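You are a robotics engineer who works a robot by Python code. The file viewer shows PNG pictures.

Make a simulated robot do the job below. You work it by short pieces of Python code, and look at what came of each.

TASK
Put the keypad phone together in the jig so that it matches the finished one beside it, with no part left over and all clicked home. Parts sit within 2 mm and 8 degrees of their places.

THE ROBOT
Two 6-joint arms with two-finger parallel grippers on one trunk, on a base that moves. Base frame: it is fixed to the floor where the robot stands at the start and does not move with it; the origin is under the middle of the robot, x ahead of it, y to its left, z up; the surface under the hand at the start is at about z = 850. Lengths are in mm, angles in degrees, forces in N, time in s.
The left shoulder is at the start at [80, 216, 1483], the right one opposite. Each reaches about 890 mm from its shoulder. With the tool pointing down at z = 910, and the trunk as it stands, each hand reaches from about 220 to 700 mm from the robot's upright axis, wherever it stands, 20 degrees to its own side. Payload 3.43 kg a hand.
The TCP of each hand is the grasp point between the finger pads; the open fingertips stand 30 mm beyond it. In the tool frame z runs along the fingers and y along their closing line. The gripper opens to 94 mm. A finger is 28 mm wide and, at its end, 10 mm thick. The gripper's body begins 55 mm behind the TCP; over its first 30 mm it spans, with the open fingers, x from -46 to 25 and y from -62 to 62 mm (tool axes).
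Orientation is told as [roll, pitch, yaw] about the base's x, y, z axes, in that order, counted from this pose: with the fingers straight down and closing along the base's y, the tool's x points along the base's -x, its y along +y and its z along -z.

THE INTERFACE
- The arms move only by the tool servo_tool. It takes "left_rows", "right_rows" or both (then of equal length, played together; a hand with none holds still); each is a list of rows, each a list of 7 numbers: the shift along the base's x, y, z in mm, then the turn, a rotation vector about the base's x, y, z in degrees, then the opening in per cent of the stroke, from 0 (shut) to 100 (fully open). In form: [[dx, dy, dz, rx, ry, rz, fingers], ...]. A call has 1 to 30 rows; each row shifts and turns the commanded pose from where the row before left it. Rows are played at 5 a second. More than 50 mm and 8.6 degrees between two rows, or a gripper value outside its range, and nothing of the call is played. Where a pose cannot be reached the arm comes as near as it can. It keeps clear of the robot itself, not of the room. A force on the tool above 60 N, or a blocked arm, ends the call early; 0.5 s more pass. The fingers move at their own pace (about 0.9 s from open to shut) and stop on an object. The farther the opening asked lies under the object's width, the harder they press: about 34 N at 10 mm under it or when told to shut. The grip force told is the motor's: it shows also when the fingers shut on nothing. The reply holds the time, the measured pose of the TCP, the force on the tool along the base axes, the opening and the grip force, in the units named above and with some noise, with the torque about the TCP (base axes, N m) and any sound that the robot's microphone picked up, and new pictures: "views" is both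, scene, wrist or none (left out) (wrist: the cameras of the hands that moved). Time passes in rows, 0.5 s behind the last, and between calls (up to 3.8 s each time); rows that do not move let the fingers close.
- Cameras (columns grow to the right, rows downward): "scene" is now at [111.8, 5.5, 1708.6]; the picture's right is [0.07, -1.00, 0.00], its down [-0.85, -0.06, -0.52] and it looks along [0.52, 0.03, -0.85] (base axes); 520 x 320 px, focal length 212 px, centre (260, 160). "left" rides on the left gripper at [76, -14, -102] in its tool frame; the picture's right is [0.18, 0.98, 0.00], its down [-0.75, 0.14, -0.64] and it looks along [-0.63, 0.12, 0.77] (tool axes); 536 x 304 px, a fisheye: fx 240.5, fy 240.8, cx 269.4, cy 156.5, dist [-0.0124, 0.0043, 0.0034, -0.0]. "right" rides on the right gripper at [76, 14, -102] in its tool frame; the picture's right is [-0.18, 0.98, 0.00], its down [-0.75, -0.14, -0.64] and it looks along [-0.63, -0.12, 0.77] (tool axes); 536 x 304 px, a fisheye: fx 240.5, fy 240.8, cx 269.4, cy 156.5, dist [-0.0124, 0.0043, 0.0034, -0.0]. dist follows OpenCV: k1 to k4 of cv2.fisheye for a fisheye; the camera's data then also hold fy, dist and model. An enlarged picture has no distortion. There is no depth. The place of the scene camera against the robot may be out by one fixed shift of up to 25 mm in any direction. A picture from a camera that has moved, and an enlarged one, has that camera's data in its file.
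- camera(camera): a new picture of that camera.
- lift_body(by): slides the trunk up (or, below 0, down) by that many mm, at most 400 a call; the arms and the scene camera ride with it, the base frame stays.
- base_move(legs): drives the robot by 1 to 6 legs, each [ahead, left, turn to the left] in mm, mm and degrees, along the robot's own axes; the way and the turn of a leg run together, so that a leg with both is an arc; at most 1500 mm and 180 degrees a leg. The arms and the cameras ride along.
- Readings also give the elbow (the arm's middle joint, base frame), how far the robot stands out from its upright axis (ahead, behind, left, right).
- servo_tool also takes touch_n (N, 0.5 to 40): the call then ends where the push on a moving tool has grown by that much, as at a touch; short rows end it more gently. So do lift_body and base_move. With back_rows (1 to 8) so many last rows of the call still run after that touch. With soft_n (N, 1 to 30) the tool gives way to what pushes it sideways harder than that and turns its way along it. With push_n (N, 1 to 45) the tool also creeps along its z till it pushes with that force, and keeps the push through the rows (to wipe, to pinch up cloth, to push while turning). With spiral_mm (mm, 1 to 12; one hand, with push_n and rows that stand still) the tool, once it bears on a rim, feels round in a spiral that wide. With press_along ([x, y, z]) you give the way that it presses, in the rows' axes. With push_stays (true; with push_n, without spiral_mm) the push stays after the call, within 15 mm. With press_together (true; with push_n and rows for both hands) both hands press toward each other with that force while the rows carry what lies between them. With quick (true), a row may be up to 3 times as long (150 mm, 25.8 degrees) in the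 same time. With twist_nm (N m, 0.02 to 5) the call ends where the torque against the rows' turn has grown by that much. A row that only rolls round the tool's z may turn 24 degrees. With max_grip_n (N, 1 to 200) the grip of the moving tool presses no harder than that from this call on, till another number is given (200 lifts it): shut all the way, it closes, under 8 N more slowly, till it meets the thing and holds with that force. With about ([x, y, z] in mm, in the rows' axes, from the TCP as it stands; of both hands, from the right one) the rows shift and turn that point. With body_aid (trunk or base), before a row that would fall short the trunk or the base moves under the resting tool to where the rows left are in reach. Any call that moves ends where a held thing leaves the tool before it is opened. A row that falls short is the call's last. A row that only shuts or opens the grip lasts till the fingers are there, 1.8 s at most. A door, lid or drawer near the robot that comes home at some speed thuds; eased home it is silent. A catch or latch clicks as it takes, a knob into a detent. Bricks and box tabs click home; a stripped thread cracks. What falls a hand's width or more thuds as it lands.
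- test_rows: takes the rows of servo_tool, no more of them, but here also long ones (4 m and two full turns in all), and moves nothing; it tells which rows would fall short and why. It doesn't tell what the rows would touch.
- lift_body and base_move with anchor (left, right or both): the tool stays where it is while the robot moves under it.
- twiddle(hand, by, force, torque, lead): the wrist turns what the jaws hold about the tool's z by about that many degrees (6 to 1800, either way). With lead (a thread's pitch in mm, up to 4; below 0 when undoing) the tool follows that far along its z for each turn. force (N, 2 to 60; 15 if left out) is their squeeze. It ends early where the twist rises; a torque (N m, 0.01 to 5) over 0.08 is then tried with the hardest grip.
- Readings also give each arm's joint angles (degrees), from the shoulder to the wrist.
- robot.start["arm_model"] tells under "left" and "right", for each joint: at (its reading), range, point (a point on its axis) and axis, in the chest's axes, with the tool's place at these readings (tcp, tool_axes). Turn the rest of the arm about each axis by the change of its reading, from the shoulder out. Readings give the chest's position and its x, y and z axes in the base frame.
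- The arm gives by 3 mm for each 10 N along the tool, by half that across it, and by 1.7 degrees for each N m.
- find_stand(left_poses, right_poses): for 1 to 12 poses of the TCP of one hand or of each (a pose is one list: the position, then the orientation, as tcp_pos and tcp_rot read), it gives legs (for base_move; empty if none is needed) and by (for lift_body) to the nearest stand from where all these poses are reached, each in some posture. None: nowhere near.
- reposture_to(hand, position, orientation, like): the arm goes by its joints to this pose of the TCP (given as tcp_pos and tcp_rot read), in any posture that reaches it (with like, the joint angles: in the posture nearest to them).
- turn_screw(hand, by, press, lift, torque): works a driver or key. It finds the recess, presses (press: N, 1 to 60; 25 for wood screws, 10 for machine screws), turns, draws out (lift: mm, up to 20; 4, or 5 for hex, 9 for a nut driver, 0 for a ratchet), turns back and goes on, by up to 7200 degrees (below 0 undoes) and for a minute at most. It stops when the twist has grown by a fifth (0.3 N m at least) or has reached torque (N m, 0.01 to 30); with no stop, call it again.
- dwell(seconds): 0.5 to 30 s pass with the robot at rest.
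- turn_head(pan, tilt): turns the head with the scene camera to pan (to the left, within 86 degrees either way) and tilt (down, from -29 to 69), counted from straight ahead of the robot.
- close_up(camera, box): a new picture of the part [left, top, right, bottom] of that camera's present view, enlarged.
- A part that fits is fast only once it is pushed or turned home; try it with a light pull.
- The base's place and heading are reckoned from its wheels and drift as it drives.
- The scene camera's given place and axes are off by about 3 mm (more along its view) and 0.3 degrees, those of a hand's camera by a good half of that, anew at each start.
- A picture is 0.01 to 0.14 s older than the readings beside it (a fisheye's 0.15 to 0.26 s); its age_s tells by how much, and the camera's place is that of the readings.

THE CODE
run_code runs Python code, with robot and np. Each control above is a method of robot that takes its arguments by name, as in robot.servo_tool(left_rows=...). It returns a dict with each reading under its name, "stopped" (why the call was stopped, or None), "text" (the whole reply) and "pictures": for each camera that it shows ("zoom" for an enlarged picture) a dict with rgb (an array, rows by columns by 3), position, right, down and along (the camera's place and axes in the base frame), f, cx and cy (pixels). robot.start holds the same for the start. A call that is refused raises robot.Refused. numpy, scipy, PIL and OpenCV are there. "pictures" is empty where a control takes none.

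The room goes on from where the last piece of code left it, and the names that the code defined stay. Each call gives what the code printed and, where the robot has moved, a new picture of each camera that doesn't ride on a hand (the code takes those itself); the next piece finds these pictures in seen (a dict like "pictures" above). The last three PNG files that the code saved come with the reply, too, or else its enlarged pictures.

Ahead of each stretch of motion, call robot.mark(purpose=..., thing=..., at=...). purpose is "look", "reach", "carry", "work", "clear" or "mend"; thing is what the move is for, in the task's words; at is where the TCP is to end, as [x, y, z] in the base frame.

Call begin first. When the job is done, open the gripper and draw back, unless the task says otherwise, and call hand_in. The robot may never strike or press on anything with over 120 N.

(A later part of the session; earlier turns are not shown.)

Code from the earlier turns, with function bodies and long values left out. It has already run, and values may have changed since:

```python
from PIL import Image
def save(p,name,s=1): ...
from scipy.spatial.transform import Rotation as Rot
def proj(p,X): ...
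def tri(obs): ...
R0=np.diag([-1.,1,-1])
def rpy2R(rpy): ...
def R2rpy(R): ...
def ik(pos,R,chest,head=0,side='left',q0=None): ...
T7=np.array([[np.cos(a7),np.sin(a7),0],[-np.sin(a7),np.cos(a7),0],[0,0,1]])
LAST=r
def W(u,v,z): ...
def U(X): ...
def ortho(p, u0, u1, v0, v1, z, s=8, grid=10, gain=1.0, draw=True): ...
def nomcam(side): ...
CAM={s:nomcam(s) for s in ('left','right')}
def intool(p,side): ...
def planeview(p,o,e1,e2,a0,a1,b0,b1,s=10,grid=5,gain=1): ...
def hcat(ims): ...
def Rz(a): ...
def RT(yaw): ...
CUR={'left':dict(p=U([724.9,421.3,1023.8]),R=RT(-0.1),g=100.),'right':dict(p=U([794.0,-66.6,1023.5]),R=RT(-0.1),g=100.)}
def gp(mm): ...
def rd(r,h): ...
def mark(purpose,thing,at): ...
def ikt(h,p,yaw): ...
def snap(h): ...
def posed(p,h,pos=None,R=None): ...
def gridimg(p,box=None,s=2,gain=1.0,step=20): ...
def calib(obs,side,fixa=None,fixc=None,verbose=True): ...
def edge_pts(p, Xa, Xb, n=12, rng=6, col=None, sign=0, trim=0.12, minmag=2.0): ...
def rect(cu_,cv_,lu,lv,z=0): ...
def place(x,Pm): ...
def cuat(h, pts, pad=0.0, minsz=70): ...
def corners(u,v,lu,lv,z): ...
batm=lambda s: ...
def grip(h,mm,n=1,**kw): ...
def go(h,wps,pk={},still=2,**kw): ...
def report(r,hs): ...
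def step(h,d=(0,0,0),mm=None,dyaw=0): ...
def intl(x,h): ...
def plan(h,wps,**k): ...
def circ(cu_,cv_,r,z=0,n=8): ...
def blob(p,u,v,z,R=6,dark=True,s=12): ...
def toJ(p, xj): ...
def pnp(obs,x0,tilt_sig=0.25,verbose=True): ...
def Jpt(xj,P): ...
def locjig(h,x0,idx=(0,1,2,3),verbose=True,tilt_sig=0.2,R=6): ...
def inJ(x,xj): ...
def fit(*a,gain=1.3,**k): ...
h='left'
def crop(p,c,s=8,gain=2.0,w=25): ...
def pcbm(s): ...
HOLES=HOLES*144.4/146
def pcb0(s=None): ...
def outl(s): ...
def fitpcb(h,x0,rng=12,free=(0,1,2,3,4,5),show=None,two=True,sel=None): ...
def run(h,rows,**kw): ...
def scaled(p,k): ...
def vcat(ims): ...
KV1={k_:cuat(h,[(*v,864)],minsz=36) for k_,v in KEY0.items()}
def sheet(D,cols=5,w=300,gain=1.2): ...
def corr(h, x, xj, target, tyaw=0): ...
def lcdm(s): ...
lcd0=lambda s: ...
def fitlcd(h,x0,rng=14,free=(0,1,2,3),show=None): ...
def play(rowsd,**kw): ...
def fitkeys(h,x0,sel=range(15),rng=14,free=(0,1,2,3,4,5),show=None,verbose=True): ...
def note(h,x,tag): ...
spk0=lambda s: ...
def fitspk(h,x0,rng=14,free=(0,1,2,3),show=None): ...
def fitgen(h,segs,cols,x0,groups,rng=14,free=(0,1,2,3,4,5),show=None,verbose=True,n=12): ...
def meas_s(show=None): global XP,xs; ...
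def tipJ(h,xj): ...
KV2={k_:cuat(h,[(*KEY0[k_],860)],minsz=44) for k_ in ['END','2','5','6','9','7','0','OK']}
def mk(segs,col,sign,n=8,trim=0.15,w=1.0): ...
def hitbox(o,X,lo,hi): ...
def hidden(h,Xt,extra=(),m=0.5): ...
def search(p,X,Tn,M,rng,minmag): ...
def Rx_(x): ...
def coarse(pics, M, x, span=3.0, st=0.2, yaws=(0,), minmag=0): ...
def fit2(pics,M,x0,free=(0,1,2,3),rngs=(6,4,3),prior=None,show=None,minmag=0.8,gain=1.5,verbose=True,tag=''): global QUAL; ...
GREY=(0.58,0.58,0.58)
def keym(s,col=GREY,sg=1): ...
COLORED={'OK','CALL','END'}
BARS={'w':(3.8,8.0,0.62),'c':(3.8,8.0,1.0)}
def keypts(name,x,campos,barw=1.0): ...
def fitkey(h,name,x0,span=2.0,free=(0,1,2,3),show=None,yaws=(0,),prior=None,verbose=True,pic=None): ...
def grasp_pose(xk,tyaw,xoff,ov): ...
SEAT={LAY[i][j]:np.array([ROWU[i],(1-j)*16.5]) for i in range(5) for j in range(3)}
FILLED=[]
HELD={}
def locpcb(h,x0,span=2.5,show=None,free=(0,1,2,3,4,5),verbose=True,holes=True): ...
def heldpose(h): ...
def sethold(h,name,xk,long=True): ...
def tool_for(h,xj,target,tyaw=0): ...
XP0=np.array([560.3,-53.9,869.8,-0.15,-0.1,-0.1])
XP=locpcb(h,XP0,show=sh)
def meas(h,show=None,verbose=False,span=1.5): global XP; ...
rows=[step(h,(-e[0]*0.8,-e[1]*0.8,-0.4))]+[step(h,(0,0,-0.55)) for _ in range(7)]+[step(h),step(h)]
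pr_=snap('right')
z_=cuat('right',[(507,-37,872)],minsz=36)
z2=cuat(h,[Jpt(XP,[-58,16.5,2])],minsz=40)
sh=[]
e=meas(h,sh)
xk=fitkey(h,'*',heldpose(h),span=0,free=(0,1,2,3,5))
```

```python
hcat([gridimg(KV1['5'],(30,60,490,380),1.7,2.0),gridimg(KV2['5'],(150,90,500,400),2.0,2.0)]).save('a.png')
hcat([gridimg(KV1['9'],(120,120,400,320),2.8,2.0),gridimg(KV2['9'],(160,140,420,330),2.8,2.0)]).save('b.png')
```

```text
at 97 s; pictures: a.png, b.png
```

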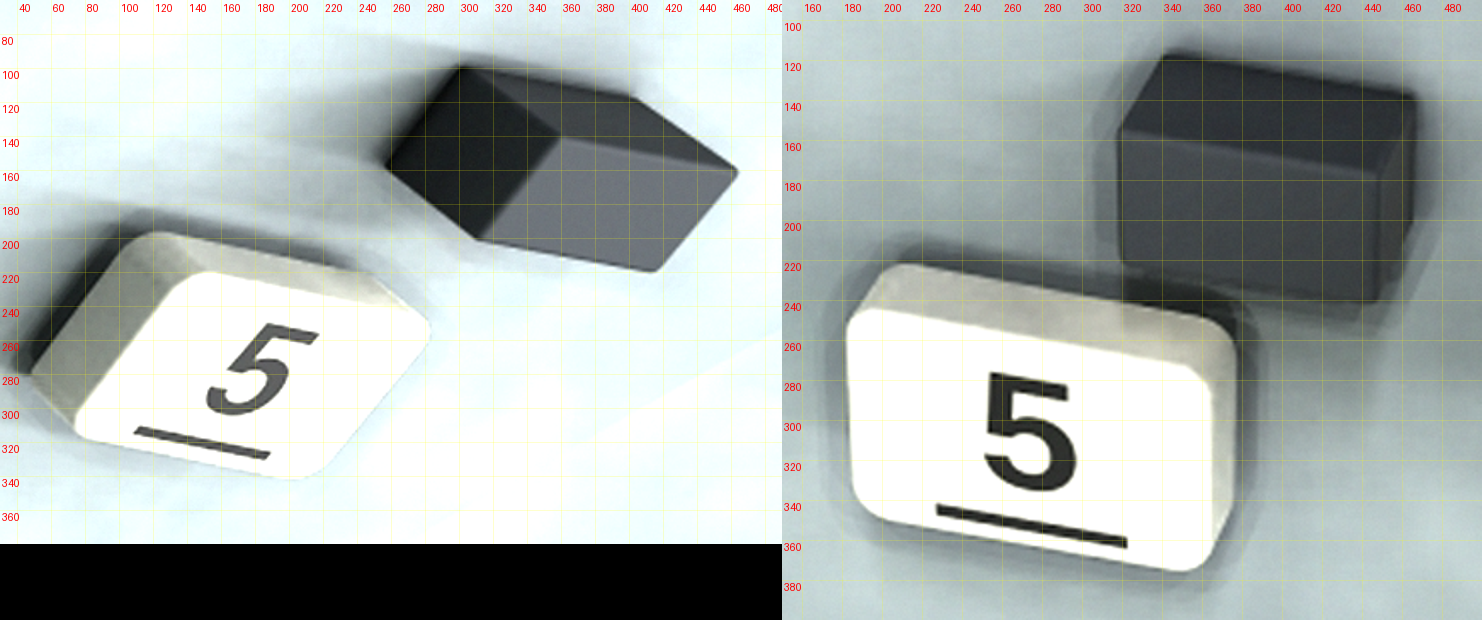

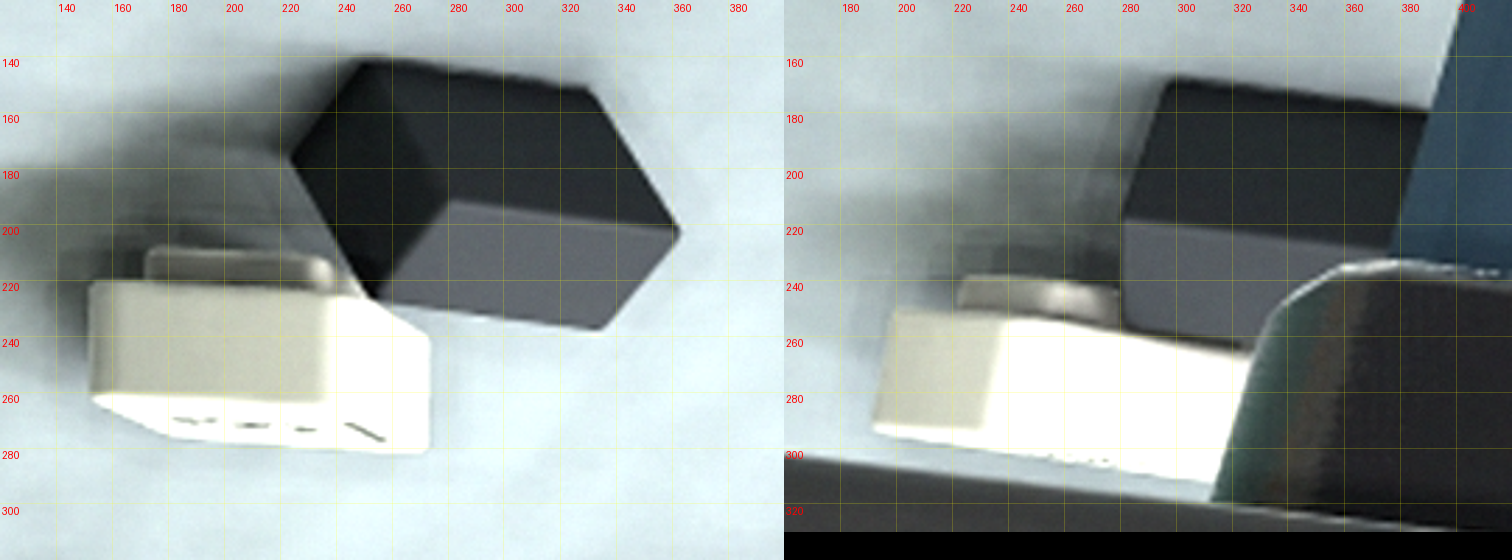

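```python
a,b=KV1['5'],KV2['5']
for nm,p1,p2 in [('stand bot near-right',(300,98),(341,115.5)),('stand bot near-left',(403,116),(467,136)),('stand top near-right',(358,140),(318,153)),('stand top near-left',(464,161),(450,177)),('stand top far-left',(416,221),(448,242)),('bar r',(110,312.5),(227,344.5)),('bar l',(187,327.5),(322.5,361.5)),('5 corner',(217,256),(293,282.5))]:
    X,e_=tri([(a,p1),(b,p2)]); print(nm,U(X),e_)
x5=fitkey(h,'5',[543,76,860,180,0,0],pic=b,span=3)
for zz in (-4,-4.5,-5): print(zz,proj(a,place(np.r_[x5[:2],x5[2],x5[3:]],np.array([0,7.5,zz]))))
```

```text
stand bot near-right [532.07  80.34 852.96] [0.07, 0.07]
stand bot near-left [532.06  90.5  852.7 ] [0.05, 0.05]
stand top near-right [531.98  80.4  860.56] [0.13, 0.13]
stand top near-left [532.18  90.67 860.37] [0.11, 0.11]
stand top far-left [537.84  90.63 860.57] [0.12, 0.12]
bar r [551.5   71.97 859.33] [0.0, 0.0]
bar l [551.77  79.9  859.16] [0.01, 0.01]
5 corner [544.66  77.66 859.14] [0.05, 0.05]
5 fit [543.12  77.36 855.81 178.27   0.     0.  ] n 33/70 med 0.23 inl 0.82
-4 [103.57 182.01]
-4.5 [100.53 179.27]
-5 [ 97.51 176.53]
at 97 s; pictures: none, as the robot has not moved
```

```python
mark('work','star key',CUR[h]['p'])
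r=run(h,[step(h,(0,0,-1.0)),step(h,(0,0,-1.0)),step(h,(0,0,-0.8)),step(h),step(h),step(h)])
sh=[]; e=meas(h,sh,span=2.5); xk=fitkey(h,'*',heldpose(h),span=1,free=(0,1,2,3,5)); print(intl(xk,h),inJ(xk,XP)); hcat(sh).save('a.png')
```

```text
left t 98.5 cmd [506.02 -36.36 897.7 ] read-cmd [2.21 0.97 4.  ] rpy [-0.2  0.1 -0.2] F [-2.8  2.3 10.3] Tq [ 0.02  0.1  -0.01] w 14.3 gf 19.0
  >> None ['heard: snap']
* err [0.19 0.14 4.68 0.09] | in tool [-0.98 -0.05 27.39] | pcb [559.72 -53.4  865.84  -0.36  -0.1   -0.2 ] q 0.94/1.00 n103
* fit [506.84 -36.45 870.57  -0.27   0.     0.19] n 51/51 med 0.06 inl 1.00
[-0.82 -0.08 27.13] [-52.97  16.61   4.95   0.09]
at 99 s; pictures: scene, a.png
```

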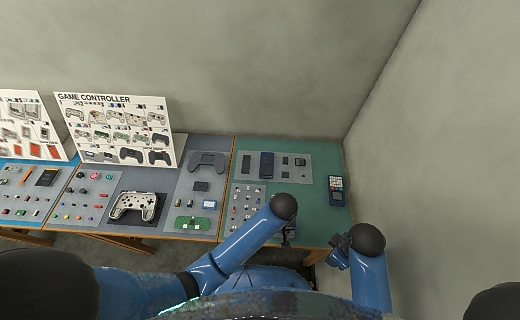

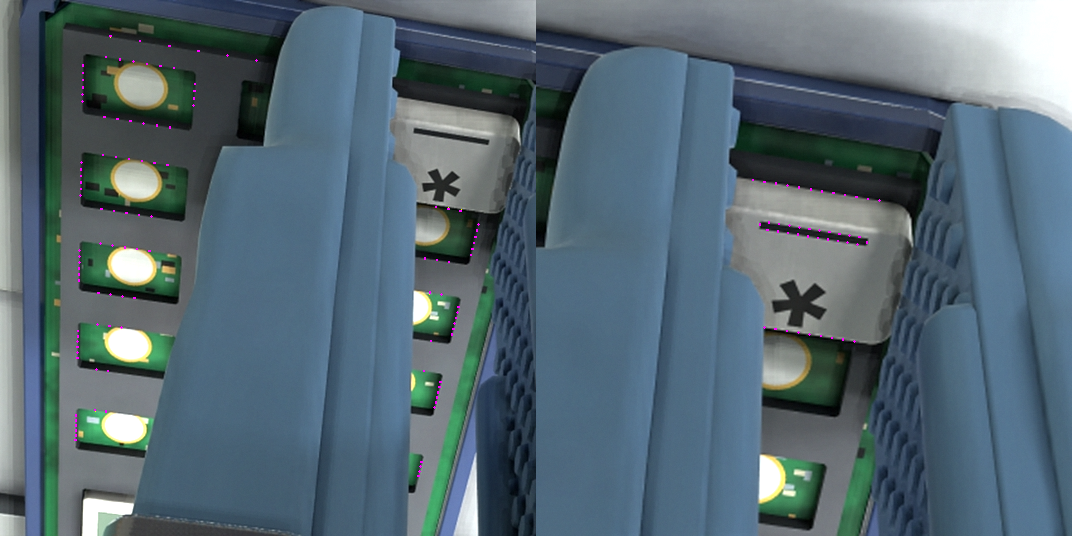

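```python
KEY={'4':(650.3,123.2,860,-2),'#':(661.9,85,867.5,-90),'2':(619.3,131.6,867.5,90),'OK':(607.5,41.9,860,181),'6':(587.3,85,860,7),'0':(577,54.8,860,-1),'1':(543.8,39.2,860,0),'8':(504.6,121.3,860,0),'CALL':(491.8,85.4,867.5,0),'5':(546.8,76,860,179),'END':(565,131.5,862,-88),'3':(505.4,42.4,860,86),'9':(629.7,79,860,-25),'7':(652,47,860,-8)}
NAME=lambda k_: {'*':'star','#':'hash'}.get(k_,k_)+' key'
def yawof(R): return R2rpy(R)[2]
TY={'left':0.0}   # unwrapped tool yaw
def turn_wps(h,p0,p1,R1,y1,vm):
    # waypoints from p0 to p1 that turn through to the unwrapped yaw y1
    y0=TY[h]; n=int(abs(y1-y0)//100)+1; o=[]
    for i in range(1,n): o.append((p0+(p1-p0)*i/n,y0+(y1-y0)*i/n,None,vm))
    o.append((p1,R1,None,vm)); TY[h]=y1
    return o
def release(h,relieve,mm):
    mark('clear',NAME(HELD[h]['name']),CUR[h]['p']+[0,0,12])
    rows=[step(h,(0,0,relieve/2)),step(h,(0,0,relieve/2)),step(h,mm=mm)]
    r=run(h,rows); FILLED.append(HELD[h]['name']); del HELD[h]
def approach(h,name,tyaw,xoff,y1,mm=22,hover=9,show=None,zt=916):
    k=KEY[name]; x0=np.array([*k[:4],0,0],float); g,R=grasp_pose(x0,tyaw,xoff,-hover); c=CUR[h]['p']
    mark('reach',NAME(name),g-[0,0,hover+2.5])
    dirn=(g-c)*[1,1,0]; dirn/=np.linalg.norm(dirn)
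    p0=np.array([c[0],c[1],max(c[2]+7,zt-6)]); p1=p0+dirn*10; p1[2]=max(zt,p0[2]); p2=g-dirn*6; p2[2]=max(zt-2,g[2]+4)
    w=[(p0,None,None,7),(p1,None,mm,20)]+turn_wps(h,p1,p2,R,y1,32)+[(g,None,None,8)]
    go(h,w,still=3)
    xk=fitkey(h,name,x0,span=5,yaws=(-4,0,4),show=show); return xk
def descend_grip(h,name,xk,tyaw,xoff,ov,long=True,tol=0.7,show=None,force=20,fr=(0,1,2,3)):
    g,R=grasp_pose(xk,tyaw,xoff,ov); zc=R[:,2]
    go(h,[(g-zc*5,R,None,4),(g,None,None,2.5)],still=3)
    for it in range(3):
        xk=fitkey(h,name,xk,span=2.5,show=show if it==0 else None,free=fr); t=intl(xk,h); print('  in tool',t)
        if QUAL['inl']<0.8: print('POOR FIT'); return None
        if abs(t[2]-(30-ov))<tol and abs(t[0]-xoff)<1.3 and abs(t[1])<1.6: break
        d=CUR[h]['R']@(t-[xoff,0,30-ov]); run(h,[step(h,d*0.85),step(h),step(h)])
    run(h,[step(h,mm=0),step(h)],max_grip_n=force)
    x2=fitkey(h,name,np.r_[CUR[h]['p']+CUR[h]['R']@[t[0],0,t[2]],xk[3:]],span=1.5,prior=[(2,xk[2],0.25)],show=show)
    sethold(h,name,x2,long); print('  held',HELD[h]['t'],'w',LAST[h+'_gripper_width'])
    return x2
release(h,3.3,19)
sh=[]; xk=approach(h,'#',0,0,-90,show=sh); hcat(sh).save('a.png')
```

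```text
left t 100.2 cmd [506.02 -36.36 901.  ] read-cmd [ 0.84 -0.27 -0.5 ] rpy [-0.1  0.1 -0.2] F [-0.5 -0.5  0.2] Tq [ 0.02 -0.02 -0.03] w 19.0 gf 0.4
left t 104.2 cmd [661.9  85.  906.5] read-cmd [ 0.45 -0.32 -1.6 ] rpy [ -0.5   0.1 -89.5] F [-0.4  1.  -0.4] Tq [-0.03  0.   -0.02] w 22.0 gf 0.1
# fit [660.53  84.79 868.42 -90.84   0.     0.  ] n 70/70 med 0.09 inl 1.00
at 104 s; pictures: scene, a.png
```

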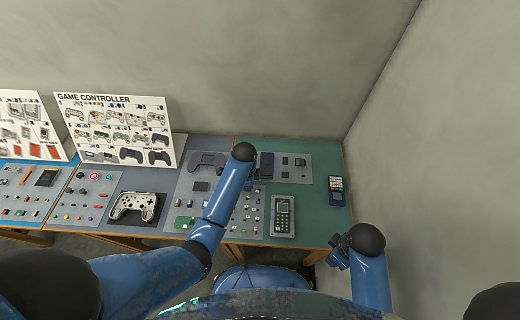

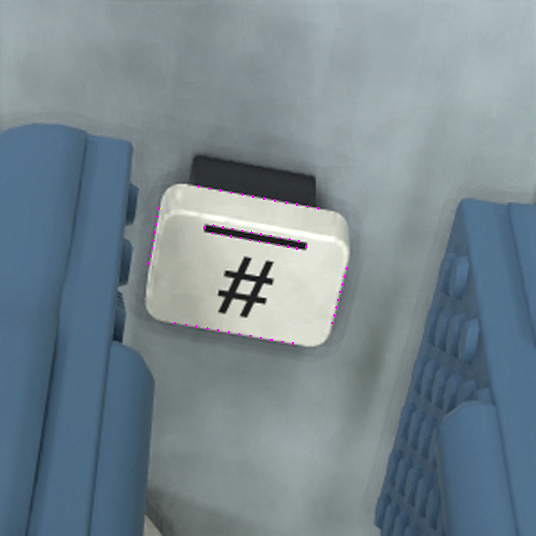

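```python
KV3={k_:cuat(h,[KEY[k_][:3]],minsz=44) for k_ in ['9','7','4','2']}
sheet(KV3,4,400).save('b.png')
def carry(h,name,y1,ztop=11.5,show=None,zt=916):
    global XP
    XP=XP0.copy(); g,R=tool_for(h,XP0,[*SEAT[name],ztop]); c=CUR[h]['p']
    mark('carry',NAME(name),g-[0,0,ztop-5])
    dirn=(g-c)*[1,1,0]; dirn/=np.linalg.norm(dirn)
    p0=np.array([c[0],c[1],max(c[2]+9,zt-10)]); p1=p0+dirn*8; p1[2]=zt; p2=g-dirn*4; p2[2]=max(zt,g[2]+5)
    w=[(c+[0,0,3],None,None,3),(p0,None,None,8),(p1,None,None,20)]+turn_wps(h,p1,p2,R,y1,32)+[(g,None,None,5)]
    go(h,w,still=3)
    return meas(h,show,span=4)
def lower(h,e,ztop,show=None):
    d=np.array([-e[0],-e[1],ztop-e[2]]); dy=-e[3] if abs(e[3])>0.7 else 0
    rows=[step(h,d*[0.5,0.5,0.25],dyaw=dy*.6),step(h,d*[0.4,0.4,0.4],dyaw=dy*.4),step(h,d*[0.1,0.1,0.35])] if np.linalg.norm(d)>1.5 else [step(h,d,dyaw=dy)]
    run(h,rows+[step(h),step(h)])
    return meas(h,show)
def setdown(h,e,zend=4.0,show=None,tn=3.5):
    n=int(np.ceil((e[2]-0.3-zend)/0.6)); dz=(e[2]-0.3-zend)/n
    run(h,[step(h,(-e[0]*0.8,-e[1]*0.8,-0.3))]+[step(h,(0,0,-dz)) for _ in range(n)]+[step(h),step(h)],touch_n=tn)
    return meas(h,show,span=2.5)
def snapped(): return 'snap' in LAST['text']
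def press_held(h,dz=3.6):
    mark('work',NAME(HELD[h]['name']),CUR[h]['p'])
    run(h,[step(h,(0,0,-dz/3)) for _ in range(3)]+[step(h),step(h)]); ok=snapped()
    global XP; XP=XP-np.r_[0,0,dz*0.8,0,0,0]
    e=meas(h,None,span=2.5); return ok,e
sh=[]
x2=descend_grip(h,'#',xk,0,0,2.6,show=sh)
e=carry(h,'#',0,show=sh)
e=lower(h,e,7.7)
hcat(sh[:3]).save('a.png')
```

```text
left t 106.1 cmd [660.53  84.79 895.82] read-cmd [ 1.74  0.91 -0.32] rpy [ -0.4   0.1 -90.6] F [-0.4  0.1  0.2] Tq [0. 0. 0.] w 22.0 gf 0.1
# fit [660.81  84.09 868.42 -90.66   0.     0.  ] n 70/70 med 0.16 inl 1.00
  in tool [-0.7   0.29 27.39]
left t 107.3 cmd [660.53  84.79 895.82] read-cmd [ 2.04  0.87 -0.22] rpy [ -0.5   0.1 -90.6] F [ 0.1  0.2 -0.4] Tq [-0.   -0.01  0.  ] w 14.1 gf 18.7
# fit [660.49  83.79 868.64 -90.8    0.     0.  ] n 51/51 med 0.23 inl 1.00
  held [-1.   -0.03 27.18] w 14.1
left t 111.6 cmd [506.23 -70.21 908.41] read-cmd [ 0.38  0.05 -2.21] rpy [-0.5  0.3 -0. ] F [-1.1  0.8  0.2] Tq [0. 0. 0.] w 14.1 gf 19.0
# err [ 0.32 -1.2  10.03  0.36] | in tool [-1.02 -0.02 27.12] | pcb [560.06 -52.87 871.35  -0.36  -0.06  -0.11] q 0.97/1.00 n39
left t 112.7 cmd [505.91 -69.01 906.09] read-cmd [0.77 0.25 0.81] rpy [-0.5  0.3 -0. ] F [ 0.6 -0.3  0.2] Tq [-0.02  0.    0.  ] w 14.1 gf 18.9
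# err [2.66 0.87 5.71 0.36] | in tool [-1.01 -0.02 27.1 ] | pcb [557.37 -53.73 873.33  -0.37  -0.11  -0.1 ] q 0.93/1.00 n40
at 113 s; pictures: scene, b.png, a.png
```

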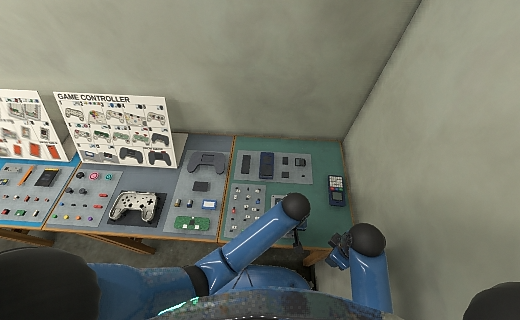

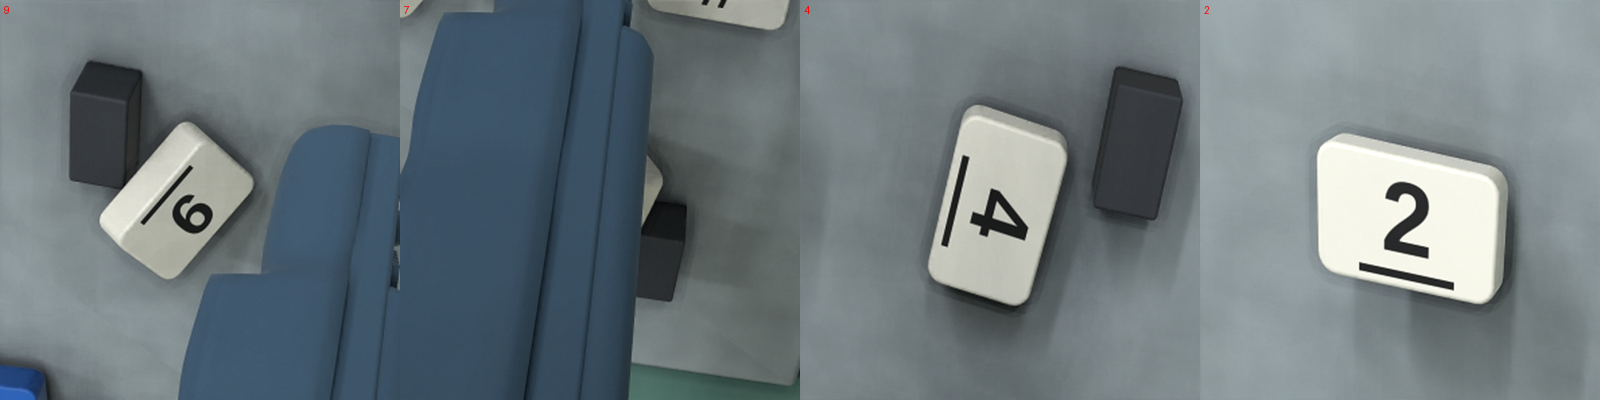

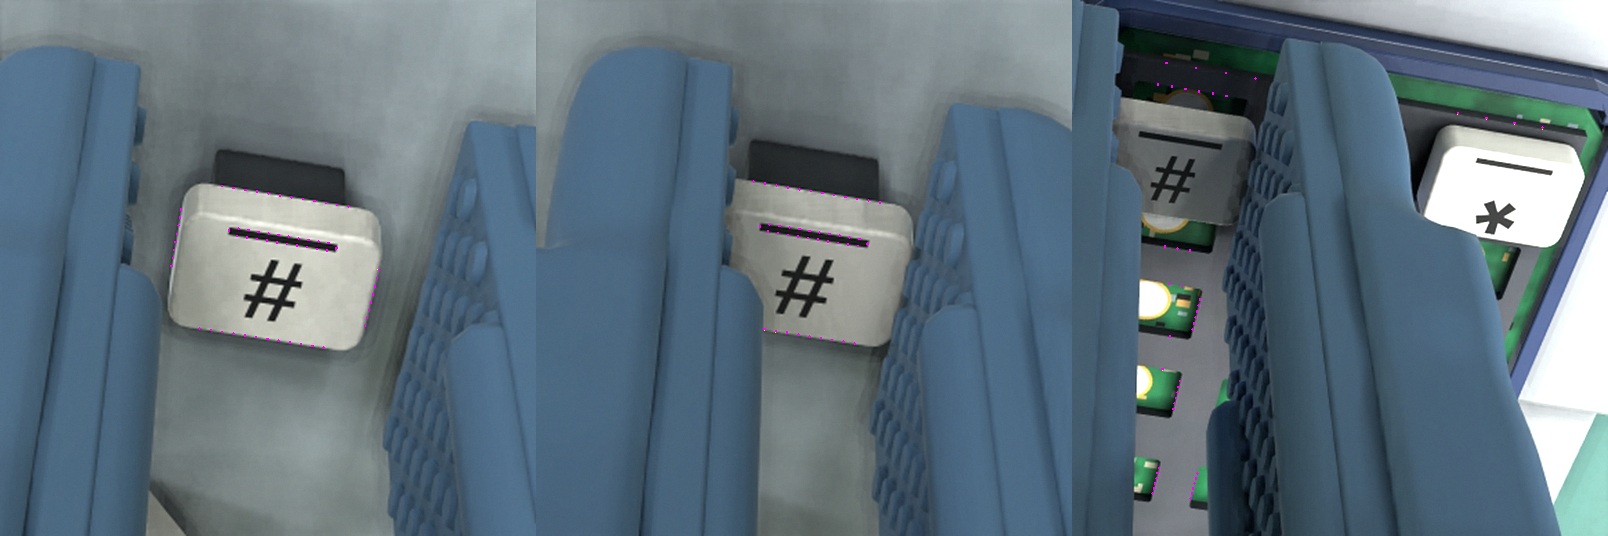

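```python
E=Rot.from_euler('xyz',[-0.12,-0.12,0.12],degrees=True).as_matrix(); Et=R0.T@E.T@R0
cl_=CAM['left']; tip=np.array([0,0,30.])
CAM['left']=dict(position=tip+Et@(cl_['position']-tip),right=Et@cl_['right'],down=Et@cl_['down'],along=Et@cl_['along'])
def sync(r,h): CUR[h]['R']=rd(r,h)[1]
_go,_run=go,run
def go(h,*a,**k):
    r=_go(h,*a,**k); sync(r,h); return r
def run(h,*a,**k):
    r=_run(h,*a,**k); sync(r,h); return r
sync(LAST,h)
def hidden(h,Xt,extra=(),m=0.5):
    c=CUR[h]; L=(Xt-c['p'])@c['R']; o=CAM[h]['position']; w=LAST[h+'_gripper_width']/2
    bx=[((-50,-64,-90),(27,64,-53)),((-18,-w-20,-60),(18,w+20,-42))]+list(extra)
    for sg in (1,-1):
        for xh,y0,y1,z1 in [(14+m,w+0.2-m,w+11+m,30+m),(14.5+m,w-0.4-m,w+14.5+m,7)]:
            ys=sorted([sg*y0,sg*y1]); bx.append(((-xh,ys[0],-55),(xh,ys[1],z1)))
    hd=np.zeros(len(L),bool)
    for lo,hi in bx: hd|=hitbox(o,L,lo,hi)
    return hd
FE=dict(f=240.5,fy=240.8,cx=269.4,cy=156.5,dist=np.array([-0.0124,0.0043,0.0034,0]),model='fisheye')
DZJ=5.4; KTOP=5.0
def holes_z(h,x,extra,verbose=False):
    obs=[]; fe=posed(FE,h)
    for i in range(4):
        c=Jpt(x,[HOLES[i][0]+0.3,HOLES[i][1],-DZJ]); ring=c+np.array([[0,0,0],[6,0,0],[-6,0,0],[0,6,0],[0,-6,0]])
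        q=proj(fe,W(*c))
        if hidden(h,ring,extra,m=1).any() or q[1]<-5 or not 40<q[0]<496: continue
        z_=cuat(h,[c],minsz=60)
        try: b,rad=blob(z_,*c,R=7)
        except Exception: continue
        if abs(rad-2.95)>0.12 or np.linalg.norm(b-c)>5: continue
        obs.append((z_,proj(z_,W(*b)),HOLES[i]))
    if len(obs)<2: return None
    xj=pnp(obs,np.r_[x[:2],x[2]-DZJ,x[3],0,0],0.1,verbose); return xj,len(obs)
def locpcb(h,x0,span=2.5,show=None,verbose=True):
    x=np.array(x0[:6],float); x[4:]=0
    extra=[]
    if h in HELD:
        t=HELD[h]['t']; hw=(5.3,7.8) if HELD[h].get('long',True) else (7.8,5.3)
        extra=[((t[0]-hw[0],t[1]-hw[1],t[2]-.5),(t[0]+hw[0],t[1]+hw[1],t[2]+5.5))]
    hz=holes_z(h,x,extra,verbose); pr=[(4,0,0.06),(5,0,0.06)]
    if hz is not None:
        x[:3]=Jpt(hz[0],[-0.3,0,DZJ]); x[4:]=hz[0][4:]; span=min(span,1.5); pr=[(2,x[2],0.04),(4,x[4],0.05),(5,x[5],0.05)]
    pk=[mk(rect(*SEAT[k_],7.2,11.7),(1,0,0),1,7,0.15) for k_ in SEAT if k_ not in FILLED]
    fo=rect(0.26,0,118.7,49.04); fr=mk(fo[2:3],(1,-0.8,0),-1,24,0.05,0.5)
    kb=[]
    for k_ in FILLED:
        bo,bl,bt=BARS['c' if k_ in COLORED else 'w']; b=rect(SEAT[k_][0]-bo,SEAT[k_][1],bt,bl,KTOP); sg=-1 if k_ in COLORED else 1
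        kb+=[mk([b[0],b[2]],GREY,sg,4,0.1,0.5),mk([b[1],b[3]],GREY,sg,3,0.47,0.7)]
    groups=[np.vstack(pk+[fr]+kb),mk(rect(26.97,0,34,38,1.61),(1,0,0),1,20,0.06)]
    M=np.vstack(groups); Xt=U(place(x,M[:,:3]).T).T; cp=CUR[h]['p']+CUR[h]['R']@CAM[h]['position']
    vis=~hidden(h,Xt,extra,m=0.6); cl=Rx_(x).T@(cp-x[:3])
    for k_ in FILLED: vis&=~hitbox(cl,M[:,:3],(SEAT[k_][0]-5.4,SEAT[k_][1]-7.9,0),(SEAT[k_][0]+5.4,SEAT[k_][1]+7.9,KTOP-0.1))|(M[:,2]>KTOP-0.2)
    q=proj(posed(FE,h),Xt@T7); vis&=(q[:,1]>-8)&(q[:,0]>60)&(q[:,0]<476)
    pics=[];i0=0
    for gi,g in enumerate(groups):
        idx=np.arange(i0,i0+len(g)); i0+=len(g); idx=idx[vis[idx]]
        if len(idx)<6: continue
        pics.append((cuat(h,Xt[idx],pad=7,minsz=60),idx))
    if span>0: x=coarse(pics,M,x,span,0.2)
    x=fit2(pics,M,x,(0,1,3) if hz is not None else (0,1,2,3),(6,),None,verbose=False)
    x=fit2(pics,M,x,(0,1,2,3,4,5),(4,3,2.5),pr,show,verbose=verbose,tag='pcb')
    QUAL['holes']=None if hz is None else np.r_[inJ(x,hz[0]).round(2),hz[1]]
    return x
def meas(h,show=None,verbose=False,span=1.5):
    global XP
    XP=locpcb(h,XP,span=span,show=show,verbose=verbose); q1=dict(QUAL); note(h,XP,'pcb')
    hp=heldpose(h); nm=HELD[h]['name']
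    xk=fitkey(h,nm,hp,span=0,show=show,prior=[(2,hp[2],0.15)],free=(0,1,2,3),verbose=verbose); e=inJ(xk,XP); e[:2]-=SEAT[nm]; e[3]=(e[3]+180)%360-180
    print(nm,'err',e,'| tool',intl(xk,h),'| pcb',XP,'q %.2f/%.2f n%d'%(q1['inl'],QUAL['inl'],q1['n']),'inJig',q1['holes'])
    return e
XP=np.array([560.06,-53.3,870.5,-0.3,0,0]); sh=[]; e=meas(h,sh,True); hcat(sh).save('a.png')
```

```text
pnp [560.12 -53.72 864.36  -0.22  -0.    -0.  ] res mm [ 0. -0. -0. -0.]
pcb fit [559.62 -53.46 869.77  -0.31  -0.    -0.01] n 85/101 med 0.22 inl 0.96
# fit [506.79 -69.28 878.98  -0.    -0.5    0.3 ] n 51/53 med 0.37 inl 1.00
# err [0.26 0.4  9.22 0.3 ] | tool [-1.02 -0.04 27.1 ] | pcb [559.62 -53.46 869.77  -0.31  -0.    -0.01] q 0.96/1.00 n85 inJig [-0.5   0.26  5.41 -0.08  2.  ]
at 113 s; pictures: a.png
```

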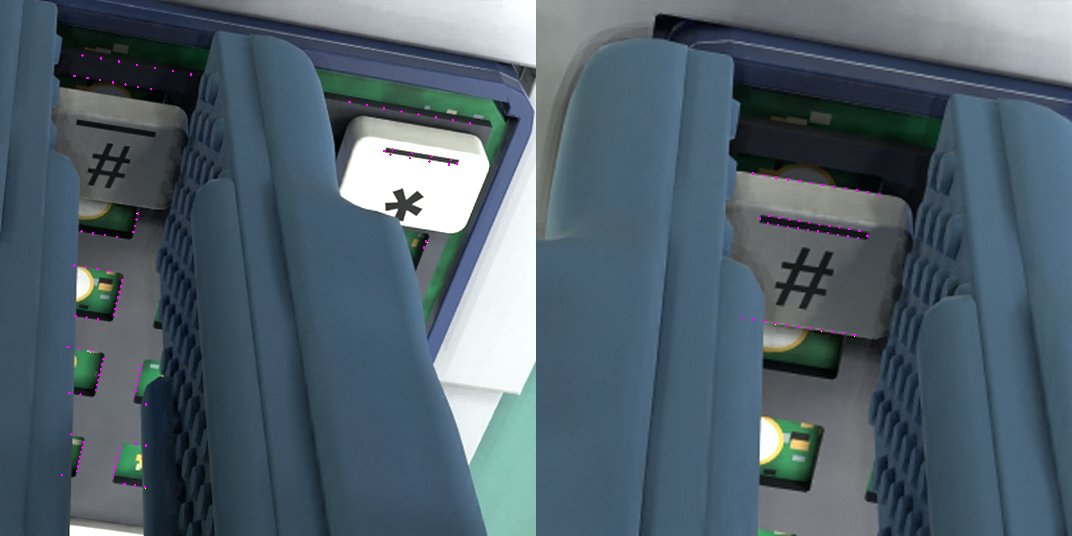

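```python
def meas(h,show=None,verbose=False,span=1.5):
    global XP
    XP=locpcb(h,XP,span=span,show=show,verbose=verbose); q1=dict(QUAL); note(h,XP,'pcb')
    hp=heldpose(h); nm=HELD[h]['name']; ax=5 if HELD[h]['long'] else 4
    xk=fitkey(h,nm,hp,span=0,show=show,prior=[(2,hp[2],0.15),(ax,hp[ax],1.0)],free=(0,1,2,3,ax),verbose=verbose); e=inJ(xk,XP)
    e[:2]=inJ(np.r_[Jpt(xk,[0,0,-6]),0],XP)[:2]-SEAT[nm]; e[3]=(e[3]+180)%360-180
    print(nm,'err',e,'| tool',intl(xk,h),'tilt',xk[4:],'| pcb',XP[:4],'q %.2f/%.2f n%d'%(q1['inl'],QUAL['inl'],q1['n']),'inJig',q1['holes'])
    return e
e=meas(h)
e=lower(h,e,7.6)
if max(abs(e[0]),abs(e[1]))<0.7:
    e=setdown(h,e)
    if e[2]<5.9: ok,e=press_held(h); print(ok)
```

```text
# err [0.32 0.42 9.1  0.27] | tool [-1.02 -0.04 27.1 ] tilt [-0.5   0.46] | pcb [559.5  -53.5  869.88  -0.28] q 0.98/1.00 n85 inJig [-0.55  0.31  5.4  -0.02  2.  ]
left t 113.8 cmd [505.6  -69.42 904.59] read-cmd [ 1.36  1.24 -1.09] rpy [-0.5  0.3 -0. ] F [ 0.2  0.1 -0.6] Tq [0.02 0.01 0.04] w 14.1 gf 18.2
# err [0.31 0.3  7.97 0.29] | tool [-1.02 -0.04 27.1 ] tilt [-0.5   0.31] | pcb [559.21 -53.81 869.52  -0.28] q 0.96/1.00 n80 inJig [-0.54  0.22  5.41 -0.06  2.  ]
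left t 116.0 cmd [505.35 -69.67 900.62] read-cmd [0.12 0.06 0.18] rpy [-0.5  0.2  0. ] F [ 0.1 -0.3  1.4] Tq [-0.03 -0.01  0.  ] w 14.1 gf 18.5
# err [-0.32  0.04  4.5   0.26] | tool [-1.02 -0.03 27.1 ] tilt [-0.5   0.09] | pcb [559.66 -53.75 869.01  -0.24] q 0.97/1.00 n75 inJig [-0.59  0.34  5.41  0.03  2.  ]
left t 117.1 cmd [505.35 -69.67 897.02] read-cmd [ 0.09 -0.14  3.48] rpy [-0.6  0.1 -0. ] F [-1.   1.6 11.4] Tq [ 0.08 -0.02  0.  ] w 14.1 gf 18.9
  >> None ['heard: snap']
# err [-0.25 -0.09  4.28  0.26] | tool [-1.05 -0.02 27.11] tilt [-0.6  -0.28] | pcb [559.69 -53.67 865.63  -0.23] q 0.93/1.00 n76 inJig [-0.64  0.25  5.41  0.    2.  ]
True
at 117 s; pictures: scene, 332_zoom.png, 333_zoom.png, 334_zoom.png
```

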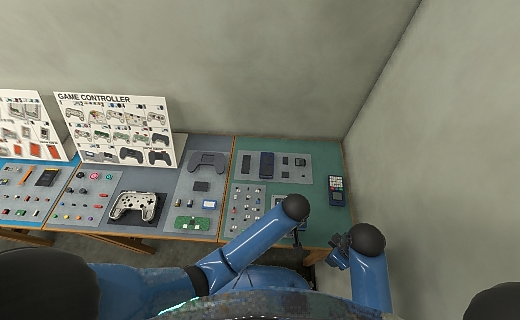

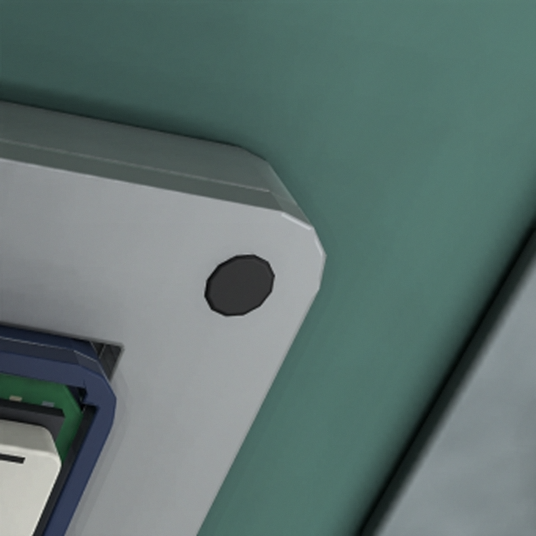

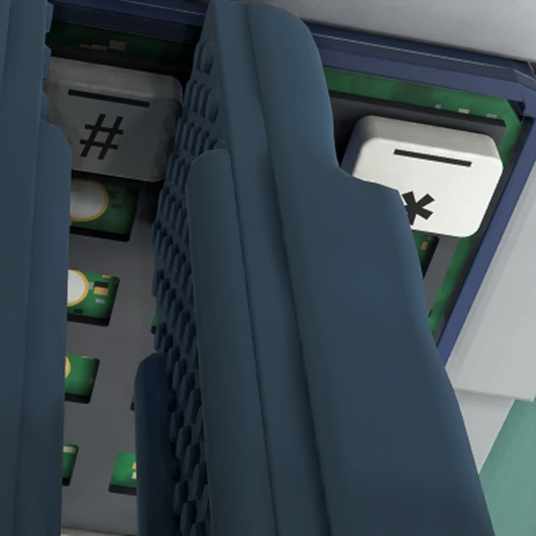

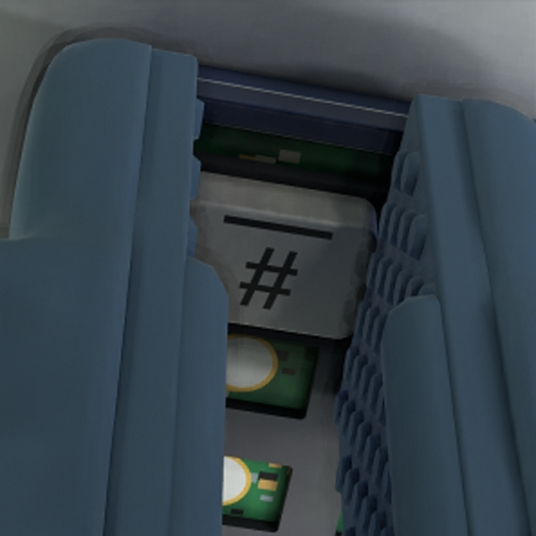

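```python
for zt_ in (4.2,4.5,5.0):
    x_=fitkey(h,'*',np.r_[Jpt(XP,[*SEAT['*'],zt_]),XP[3],0,0],span=0.8,free=(0,1,3),verbose=False); print(zt_,inJ(x_,XP)[:2]-SEAT['*'],QUAL)
x_=fitkey(h,'*',x_,span=0,free=(0,1,2,3)); print(inJ(x_,XP))
release(h,3.4,19)
sh=[]; xk=approach(h,'4',0,-7,0,show=sh); hcat(sh).save('a.png')
p=cuat(h,[xk[:3]+[5,3,0]],minsz=60); ortho(p,632,668,104,144,860.5,s=20,grid=2).save('b.png')
```

```text
4.2 [0.26 0.27] {'n': 55, 'tot': 55, 'med': 0.2232986470502817, 'inl': 0.9090909090909091}
4.5 [0.09 0.16] {'n': 56, 'tot': 56, 'med': 0.177995414453911, 'inl': 1.0}
5.0 [-0.2  -0.02] {'n': 56, 'tot': 56, 'med': 0.14558374577931382, 'inl': 1.0}
* fit [506.5  -36.99 870.72  -0.25   0.     0.  ] n 56/56 med 0.11 inl 1.00
[-53.26  16.45   5.1   -0.01]
left t 118.8 cmd [505.35 -69.67 900.42] read-cmd [ 0.71 -0.02 -1.02] rpy [-0.5  0.1 -0. ] F [-0.3  0.2  1.7] Tq [0.03 0.03 0.01] w 18.9 gf 0.0
left t 122.1 cmd [643.3  123.44 899.  ] read-cmd [ 0.83  0.29 -1.7 ] rpy [ 0.3 -0.2 -2.1] F [0.2 0.1 0.4] Tq [ 0.01 -0.   -0.02] w 22.3 gf 0.0
4 fit [648.84 121.29 860.8   -6.     0.     0.  ] n 67/67 med 0.12 inl 1.00
at 122 s; pictures: scene, a.png, b.png
```

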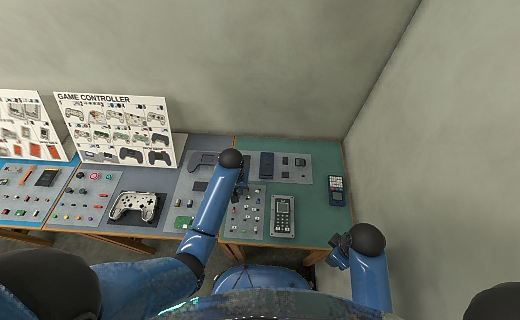

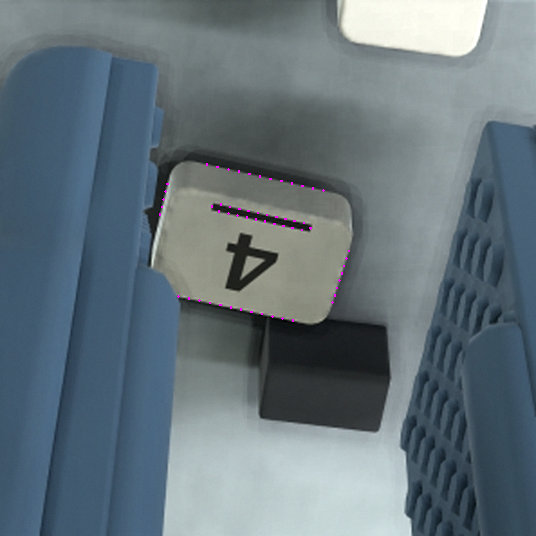

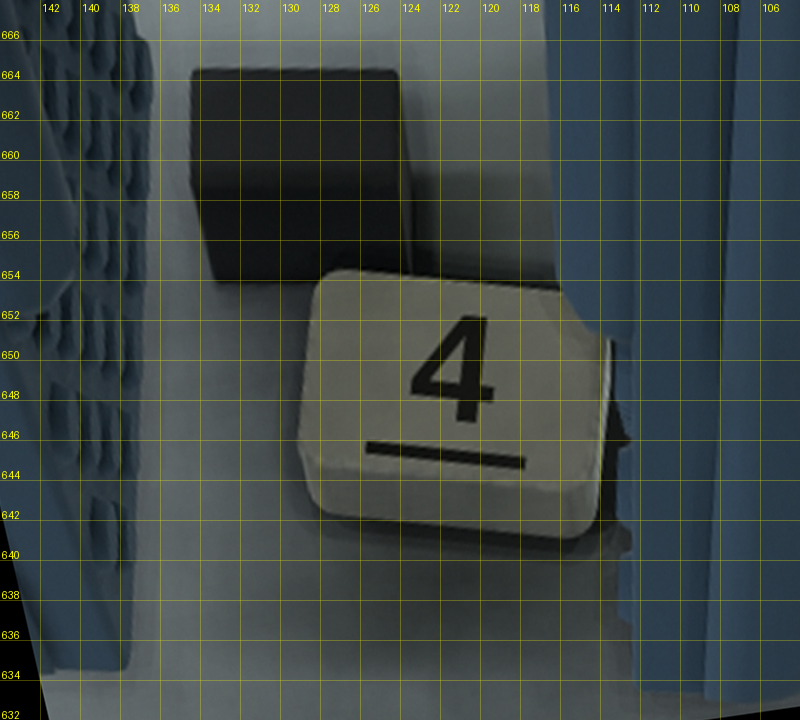

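```python
KTOP=4.75
def Ry(a): return Rot.from_euler('y',a,degrees=True).as_matrix()
def gpose(xk,G,up=0):
    # G: tyaw (tool against key), tilt (+ = far pad end low), ce (key centre to that pad end), ov (depth of that end under the key's top)
    Rp=Rx_(xk)@RT(G['tyaw']); R=Rp@Ry(G['tilt']); s=G.get('end',-1 if G['tilt']>=0 else 1)
    corner=xk[:3]+Rp@np.array([s*G['ce'],0,G['ov']-up])
    return corner-R@np.array([s*14,0,30]),R
G4=dict(tyaw=0,tilt=15,ce=4.3,ov=3.0)
for nm,xx in [('pick',xk),('seat',np.r_[Jpt(XP0,[*SEAT['4'],4.75]),0,0,0]),('hover',np.r_[Jpt(XP0,[*SEAT['4'],22]),0,0,0]),('mid',np.r_[590,40,890,0,0,0])]:
    g,R=gpose(xx,G4); print(nm,g,ikt(h,g,R))
for k_,G in [('0',dict(tyaw=-90,tilt=12,ce=7,ov=3)),('0',dict(tyaw=-90,tilt=-12,ce=7,ov=3)),('0',dict(tyaw=90,tilt=12,ce=7,ov=3)),('6',dict(tyaw=0,tilt=-15,ce=4.5,ov=3)),('1',dict(tyaw=0,tilt=15,ce=4.5,ov=3))]:
    g,R=gpose(np.r_[Jpt(XP0,[*SEAT[k_],22]),0,0,0],G); print(k_,G,ikt(h,g,R))
```

```text
pick [647.39 121.44 890.4 ] (array([ -13.16,   12.34,    0.  ,   84.45,    2.03, -111.68,    7.77]), np.float64(1.398610056901062e-13))
seat [529.88 -37.32 904.07] (array([ -39.58,    6.36,    0.  ,   94.68,   10.31, -112.37,   42.66]), np.float64(4.4455835515598804e-13))
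hover [529.85 -37.29 921.32] (array([ -39.59,    6.55,    0.  ,   97.35,   10.55, -115.  ,   43.25]), np.float64(1.5793264339640216))
mid [588.54  40.   919.6 ] (array([ -25.72,    7.42,    0.  ,   95.14,    7.24, -115.  ,   28.23]), np.float64(8.207607301139836))
0 {'tyaw': -90, 'tilt': 12, 'ce': 7, 'ov': 3} (array([ -53.57,    5.23,    0.  ,   99.58,   -7.75, -114.33,  -38.94]), np.float64(4.8375984503041636e-12))
0 {'tyaw': -90, 'tilt': -12, 'ce': 7, 'ov': 3} (array([-44.65,  -4.75,   0.  , 110.78,   8.58, -97.43, -43.49]), np.float64(5.075689237661356e-13))
0 {'tyaw': 90, 'tilt': 12, 'ce': 7, 'ov': 3} (array([-44.65,  -4.76,   0.  , 110.78,   8.58, -97.43, 136.5 ]), np.float64(2.775334376302465e-13))
6 {'tyaw': 0, 'tilt': -15, 'ce': 4.5, 'ov': 3} (array([-54.76,  -0.59,   0.  , 105.97, -12.28, -96.47,  52.51]), np.float64(1.513667699361916e-13))
1 {'tyaw': 0, 'tilt': 15, 'ce': 4.5, 'ov': 3} (array([ -38.48,    8.09,    0.  ,   95.52,   10.29, -115.  ,   42.02]), np.float64(0.7591689886821019))
at 122 s; pictures: none, as the robot has not moved
```

```python
r=robot.lift_body(by=35,anchor='left'); LAST=r; CUR['right']['p']=CUR['right']['p']+[0,0,35]; report(r,['left','right']); sync(r,h); print(r['chest position'])
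CHEST=np.array([197.5,24.0,r['chest position'][2]])
def ikt(h,p,yaw):
    R=RT(yaw) if np.isscalar(yaw) else yaw
    q,e_=ik(W(*p),T7.T@R,CHEST,7.0,h); return q.round(0),round(float(e_),1)
print(ikt(h,*gpose(np.r_[590,40,890,0,0,0],G4)), ikt(h,(775,15,897),0))
def keybox(h):
    hp=heldpose(h); return ('key',hp)
_hidden=hidden
def hidden(h,Xt,extra=(),m=0.5):
    hd=_hidden(h,Xt,(),m)
    if len(extra) and h in HELD:
        hp=heldpose(h); Rk=Rx_(hp); cp=CUR[h]['p']+CUR[h]['R']@CAM[h]['position']
        hd|=hitbox((cp-hp[:3])@Rk,(Xt-hp[:3])@Rk,(-5.3,-7.8,-5.3),(5.3,7.8,0.4))
    return hd
def descend_grip(h,name,xk,G,tol=0.6,show=None,force=20,fr=(0,1,2,3),tolx=1.2):
    g,R=gpose(xk,G); tdes=R.T@(xk[:3]-g); long=abs(G['tyaw'])%180==0
    go(h,[(gpose(xk,G,5)[0],R,None,4),(g,None,None,2.5)],still=3)
    for it in range(4):
        xk=fitkey(h,name,xk,span=2.5,show=show if it==0 else None,free=fr); t=intl(xk,h)
        d=CUR[h]['R']@(t-tdes); dk=(Rx_(xk)@RT(G['tyaw'])).T@d; print('  off (along pad, across, down)',dk)
        if QUAL['inl']<0.8: print('POOR FIT'); return None
        if abs(dk[2])<tol and abs(dk[0])<tolx and abs(dk[1])<1.6: break
        run(h,[step(h,d*0.8),step(h),step(h)])
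    run(h,[step(h,mm=0),step(h)],max_grip_n=force); ax=5 if long else 4
    x2=fitkey(h,name,np.r_[CUR[h]['p']+CUR[h]['R']@[t[0],0,t[2]],xk[3:]],span=1.5,free=(0,1,2,3,ax),prior=[(2,xk[2],0.25),(ax,xk[ax],1.0)],show=show)
    sethold(h,name,x2,long); HELD[h]['G']=G; print('  held',HELD[h]['t'],'w',LAST[h+'_gripper_width'])
    return x2
xk=fitkey(h,'4',xk,span=4)
sh=[]; x2=descend_grip(h,'4',xk,G4,show=sh,tolx=0.9); hcat(sh).save('a.png')
```

```text
left t 123.4 cmd [643.3  123.44 899.  ] read-cmd [ 1.31  0.13 -1.9 ] rpy [ 0.3 -0.2 -2.1] F [ 0.4  0.5 -0.5] Tq [-0.02  0.01  0.02] w 22.3 gf 0.0
right t 123.4 cmd [ 425. -215.  980.] read-cmd [1.18 0.68 3.5 ] rpy [-0.1  0.1 50. ] F [-0.7 -0.3 -0.7] Tq [ 0.01 -0.01  0.  ] w 49.6 gf 0.1
[197.3, 22.9, 1467.0]
(array([ -26.,    7.,    0.,   90.,    7., -111.,   27.]), 0.0) (array([-22.,  32.,   0.,  50.,   0., -82.,  22.]), 0.0)
4 fit [648.78 121.57 861.41  -6.02   0.     0.  ] n 67/67 med 0.11 inl 1.00
left t 125.5 cmd [647.33 121.72 891.01] read-cmd [ 0.66  1.43 -0.61] rpy [ 0.1 15.2 -5.8] F [ 0.4 -0.2 -0.1] Tq [-0.   -0.01  0.02] w 22.3 gf 0.1
4 fit [648.93 121.63 860.53  -5.93   0.     0.  ] n 65/70 med 0.13 inl 0.98
  off (along pad, across, down) [-0.25  0.02  0.87]
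left t 126.2 cmd [647.53 121.72 890.31] read-cmd [ 0.56  1.42 -0.21] rpy [ 0.1 15.2 -5.8] F [ 0.1 -0.4 -1. ] Tq [ 0.04 -0.    0.03] w 22.3 gf 0.0
4 fit [649.28 121.65 860.04  -5.99   0.     0.  ] n 64/70 med 0.09 inl 1.00
  off (along pad, across, down) [-0.39  0.07  0.67]
left t 126.9 cmd [647.85 121.74 889.78] read-cmd [-0.73  0.92 -0.48] rpy [ 0.1 15.2 -5.8] F [-0.6  0.3 -0.1] Tq [ 0.01 -0.01  0.  ] w 22.3 gf 0.0
4 fit [649.36 121.74 859.7   -6.08   0.     0.  ] n 65/70 med 0.14 inl 0.97
  off (along pad, across, down) [-0.15  0.11  0.47]
left t 128.1 cmd [647.85 121.74 889.78] read-cmd [-0.54  0.79 -0.78] rpy [ 0.1 15.2 -5.8] F [-0.2  0.8 -1. ] Tq [0.02 0.04 0.01] w 14.0 gf 18.7
4 fit [649.48 123.24 859.71  -5.26   0.    -0.33] n 45/53 med 0.08 inl 1.00
  held [-9.3   1.61 28.63] w 14.0
at 128 s; pictures: scene, a.png
```

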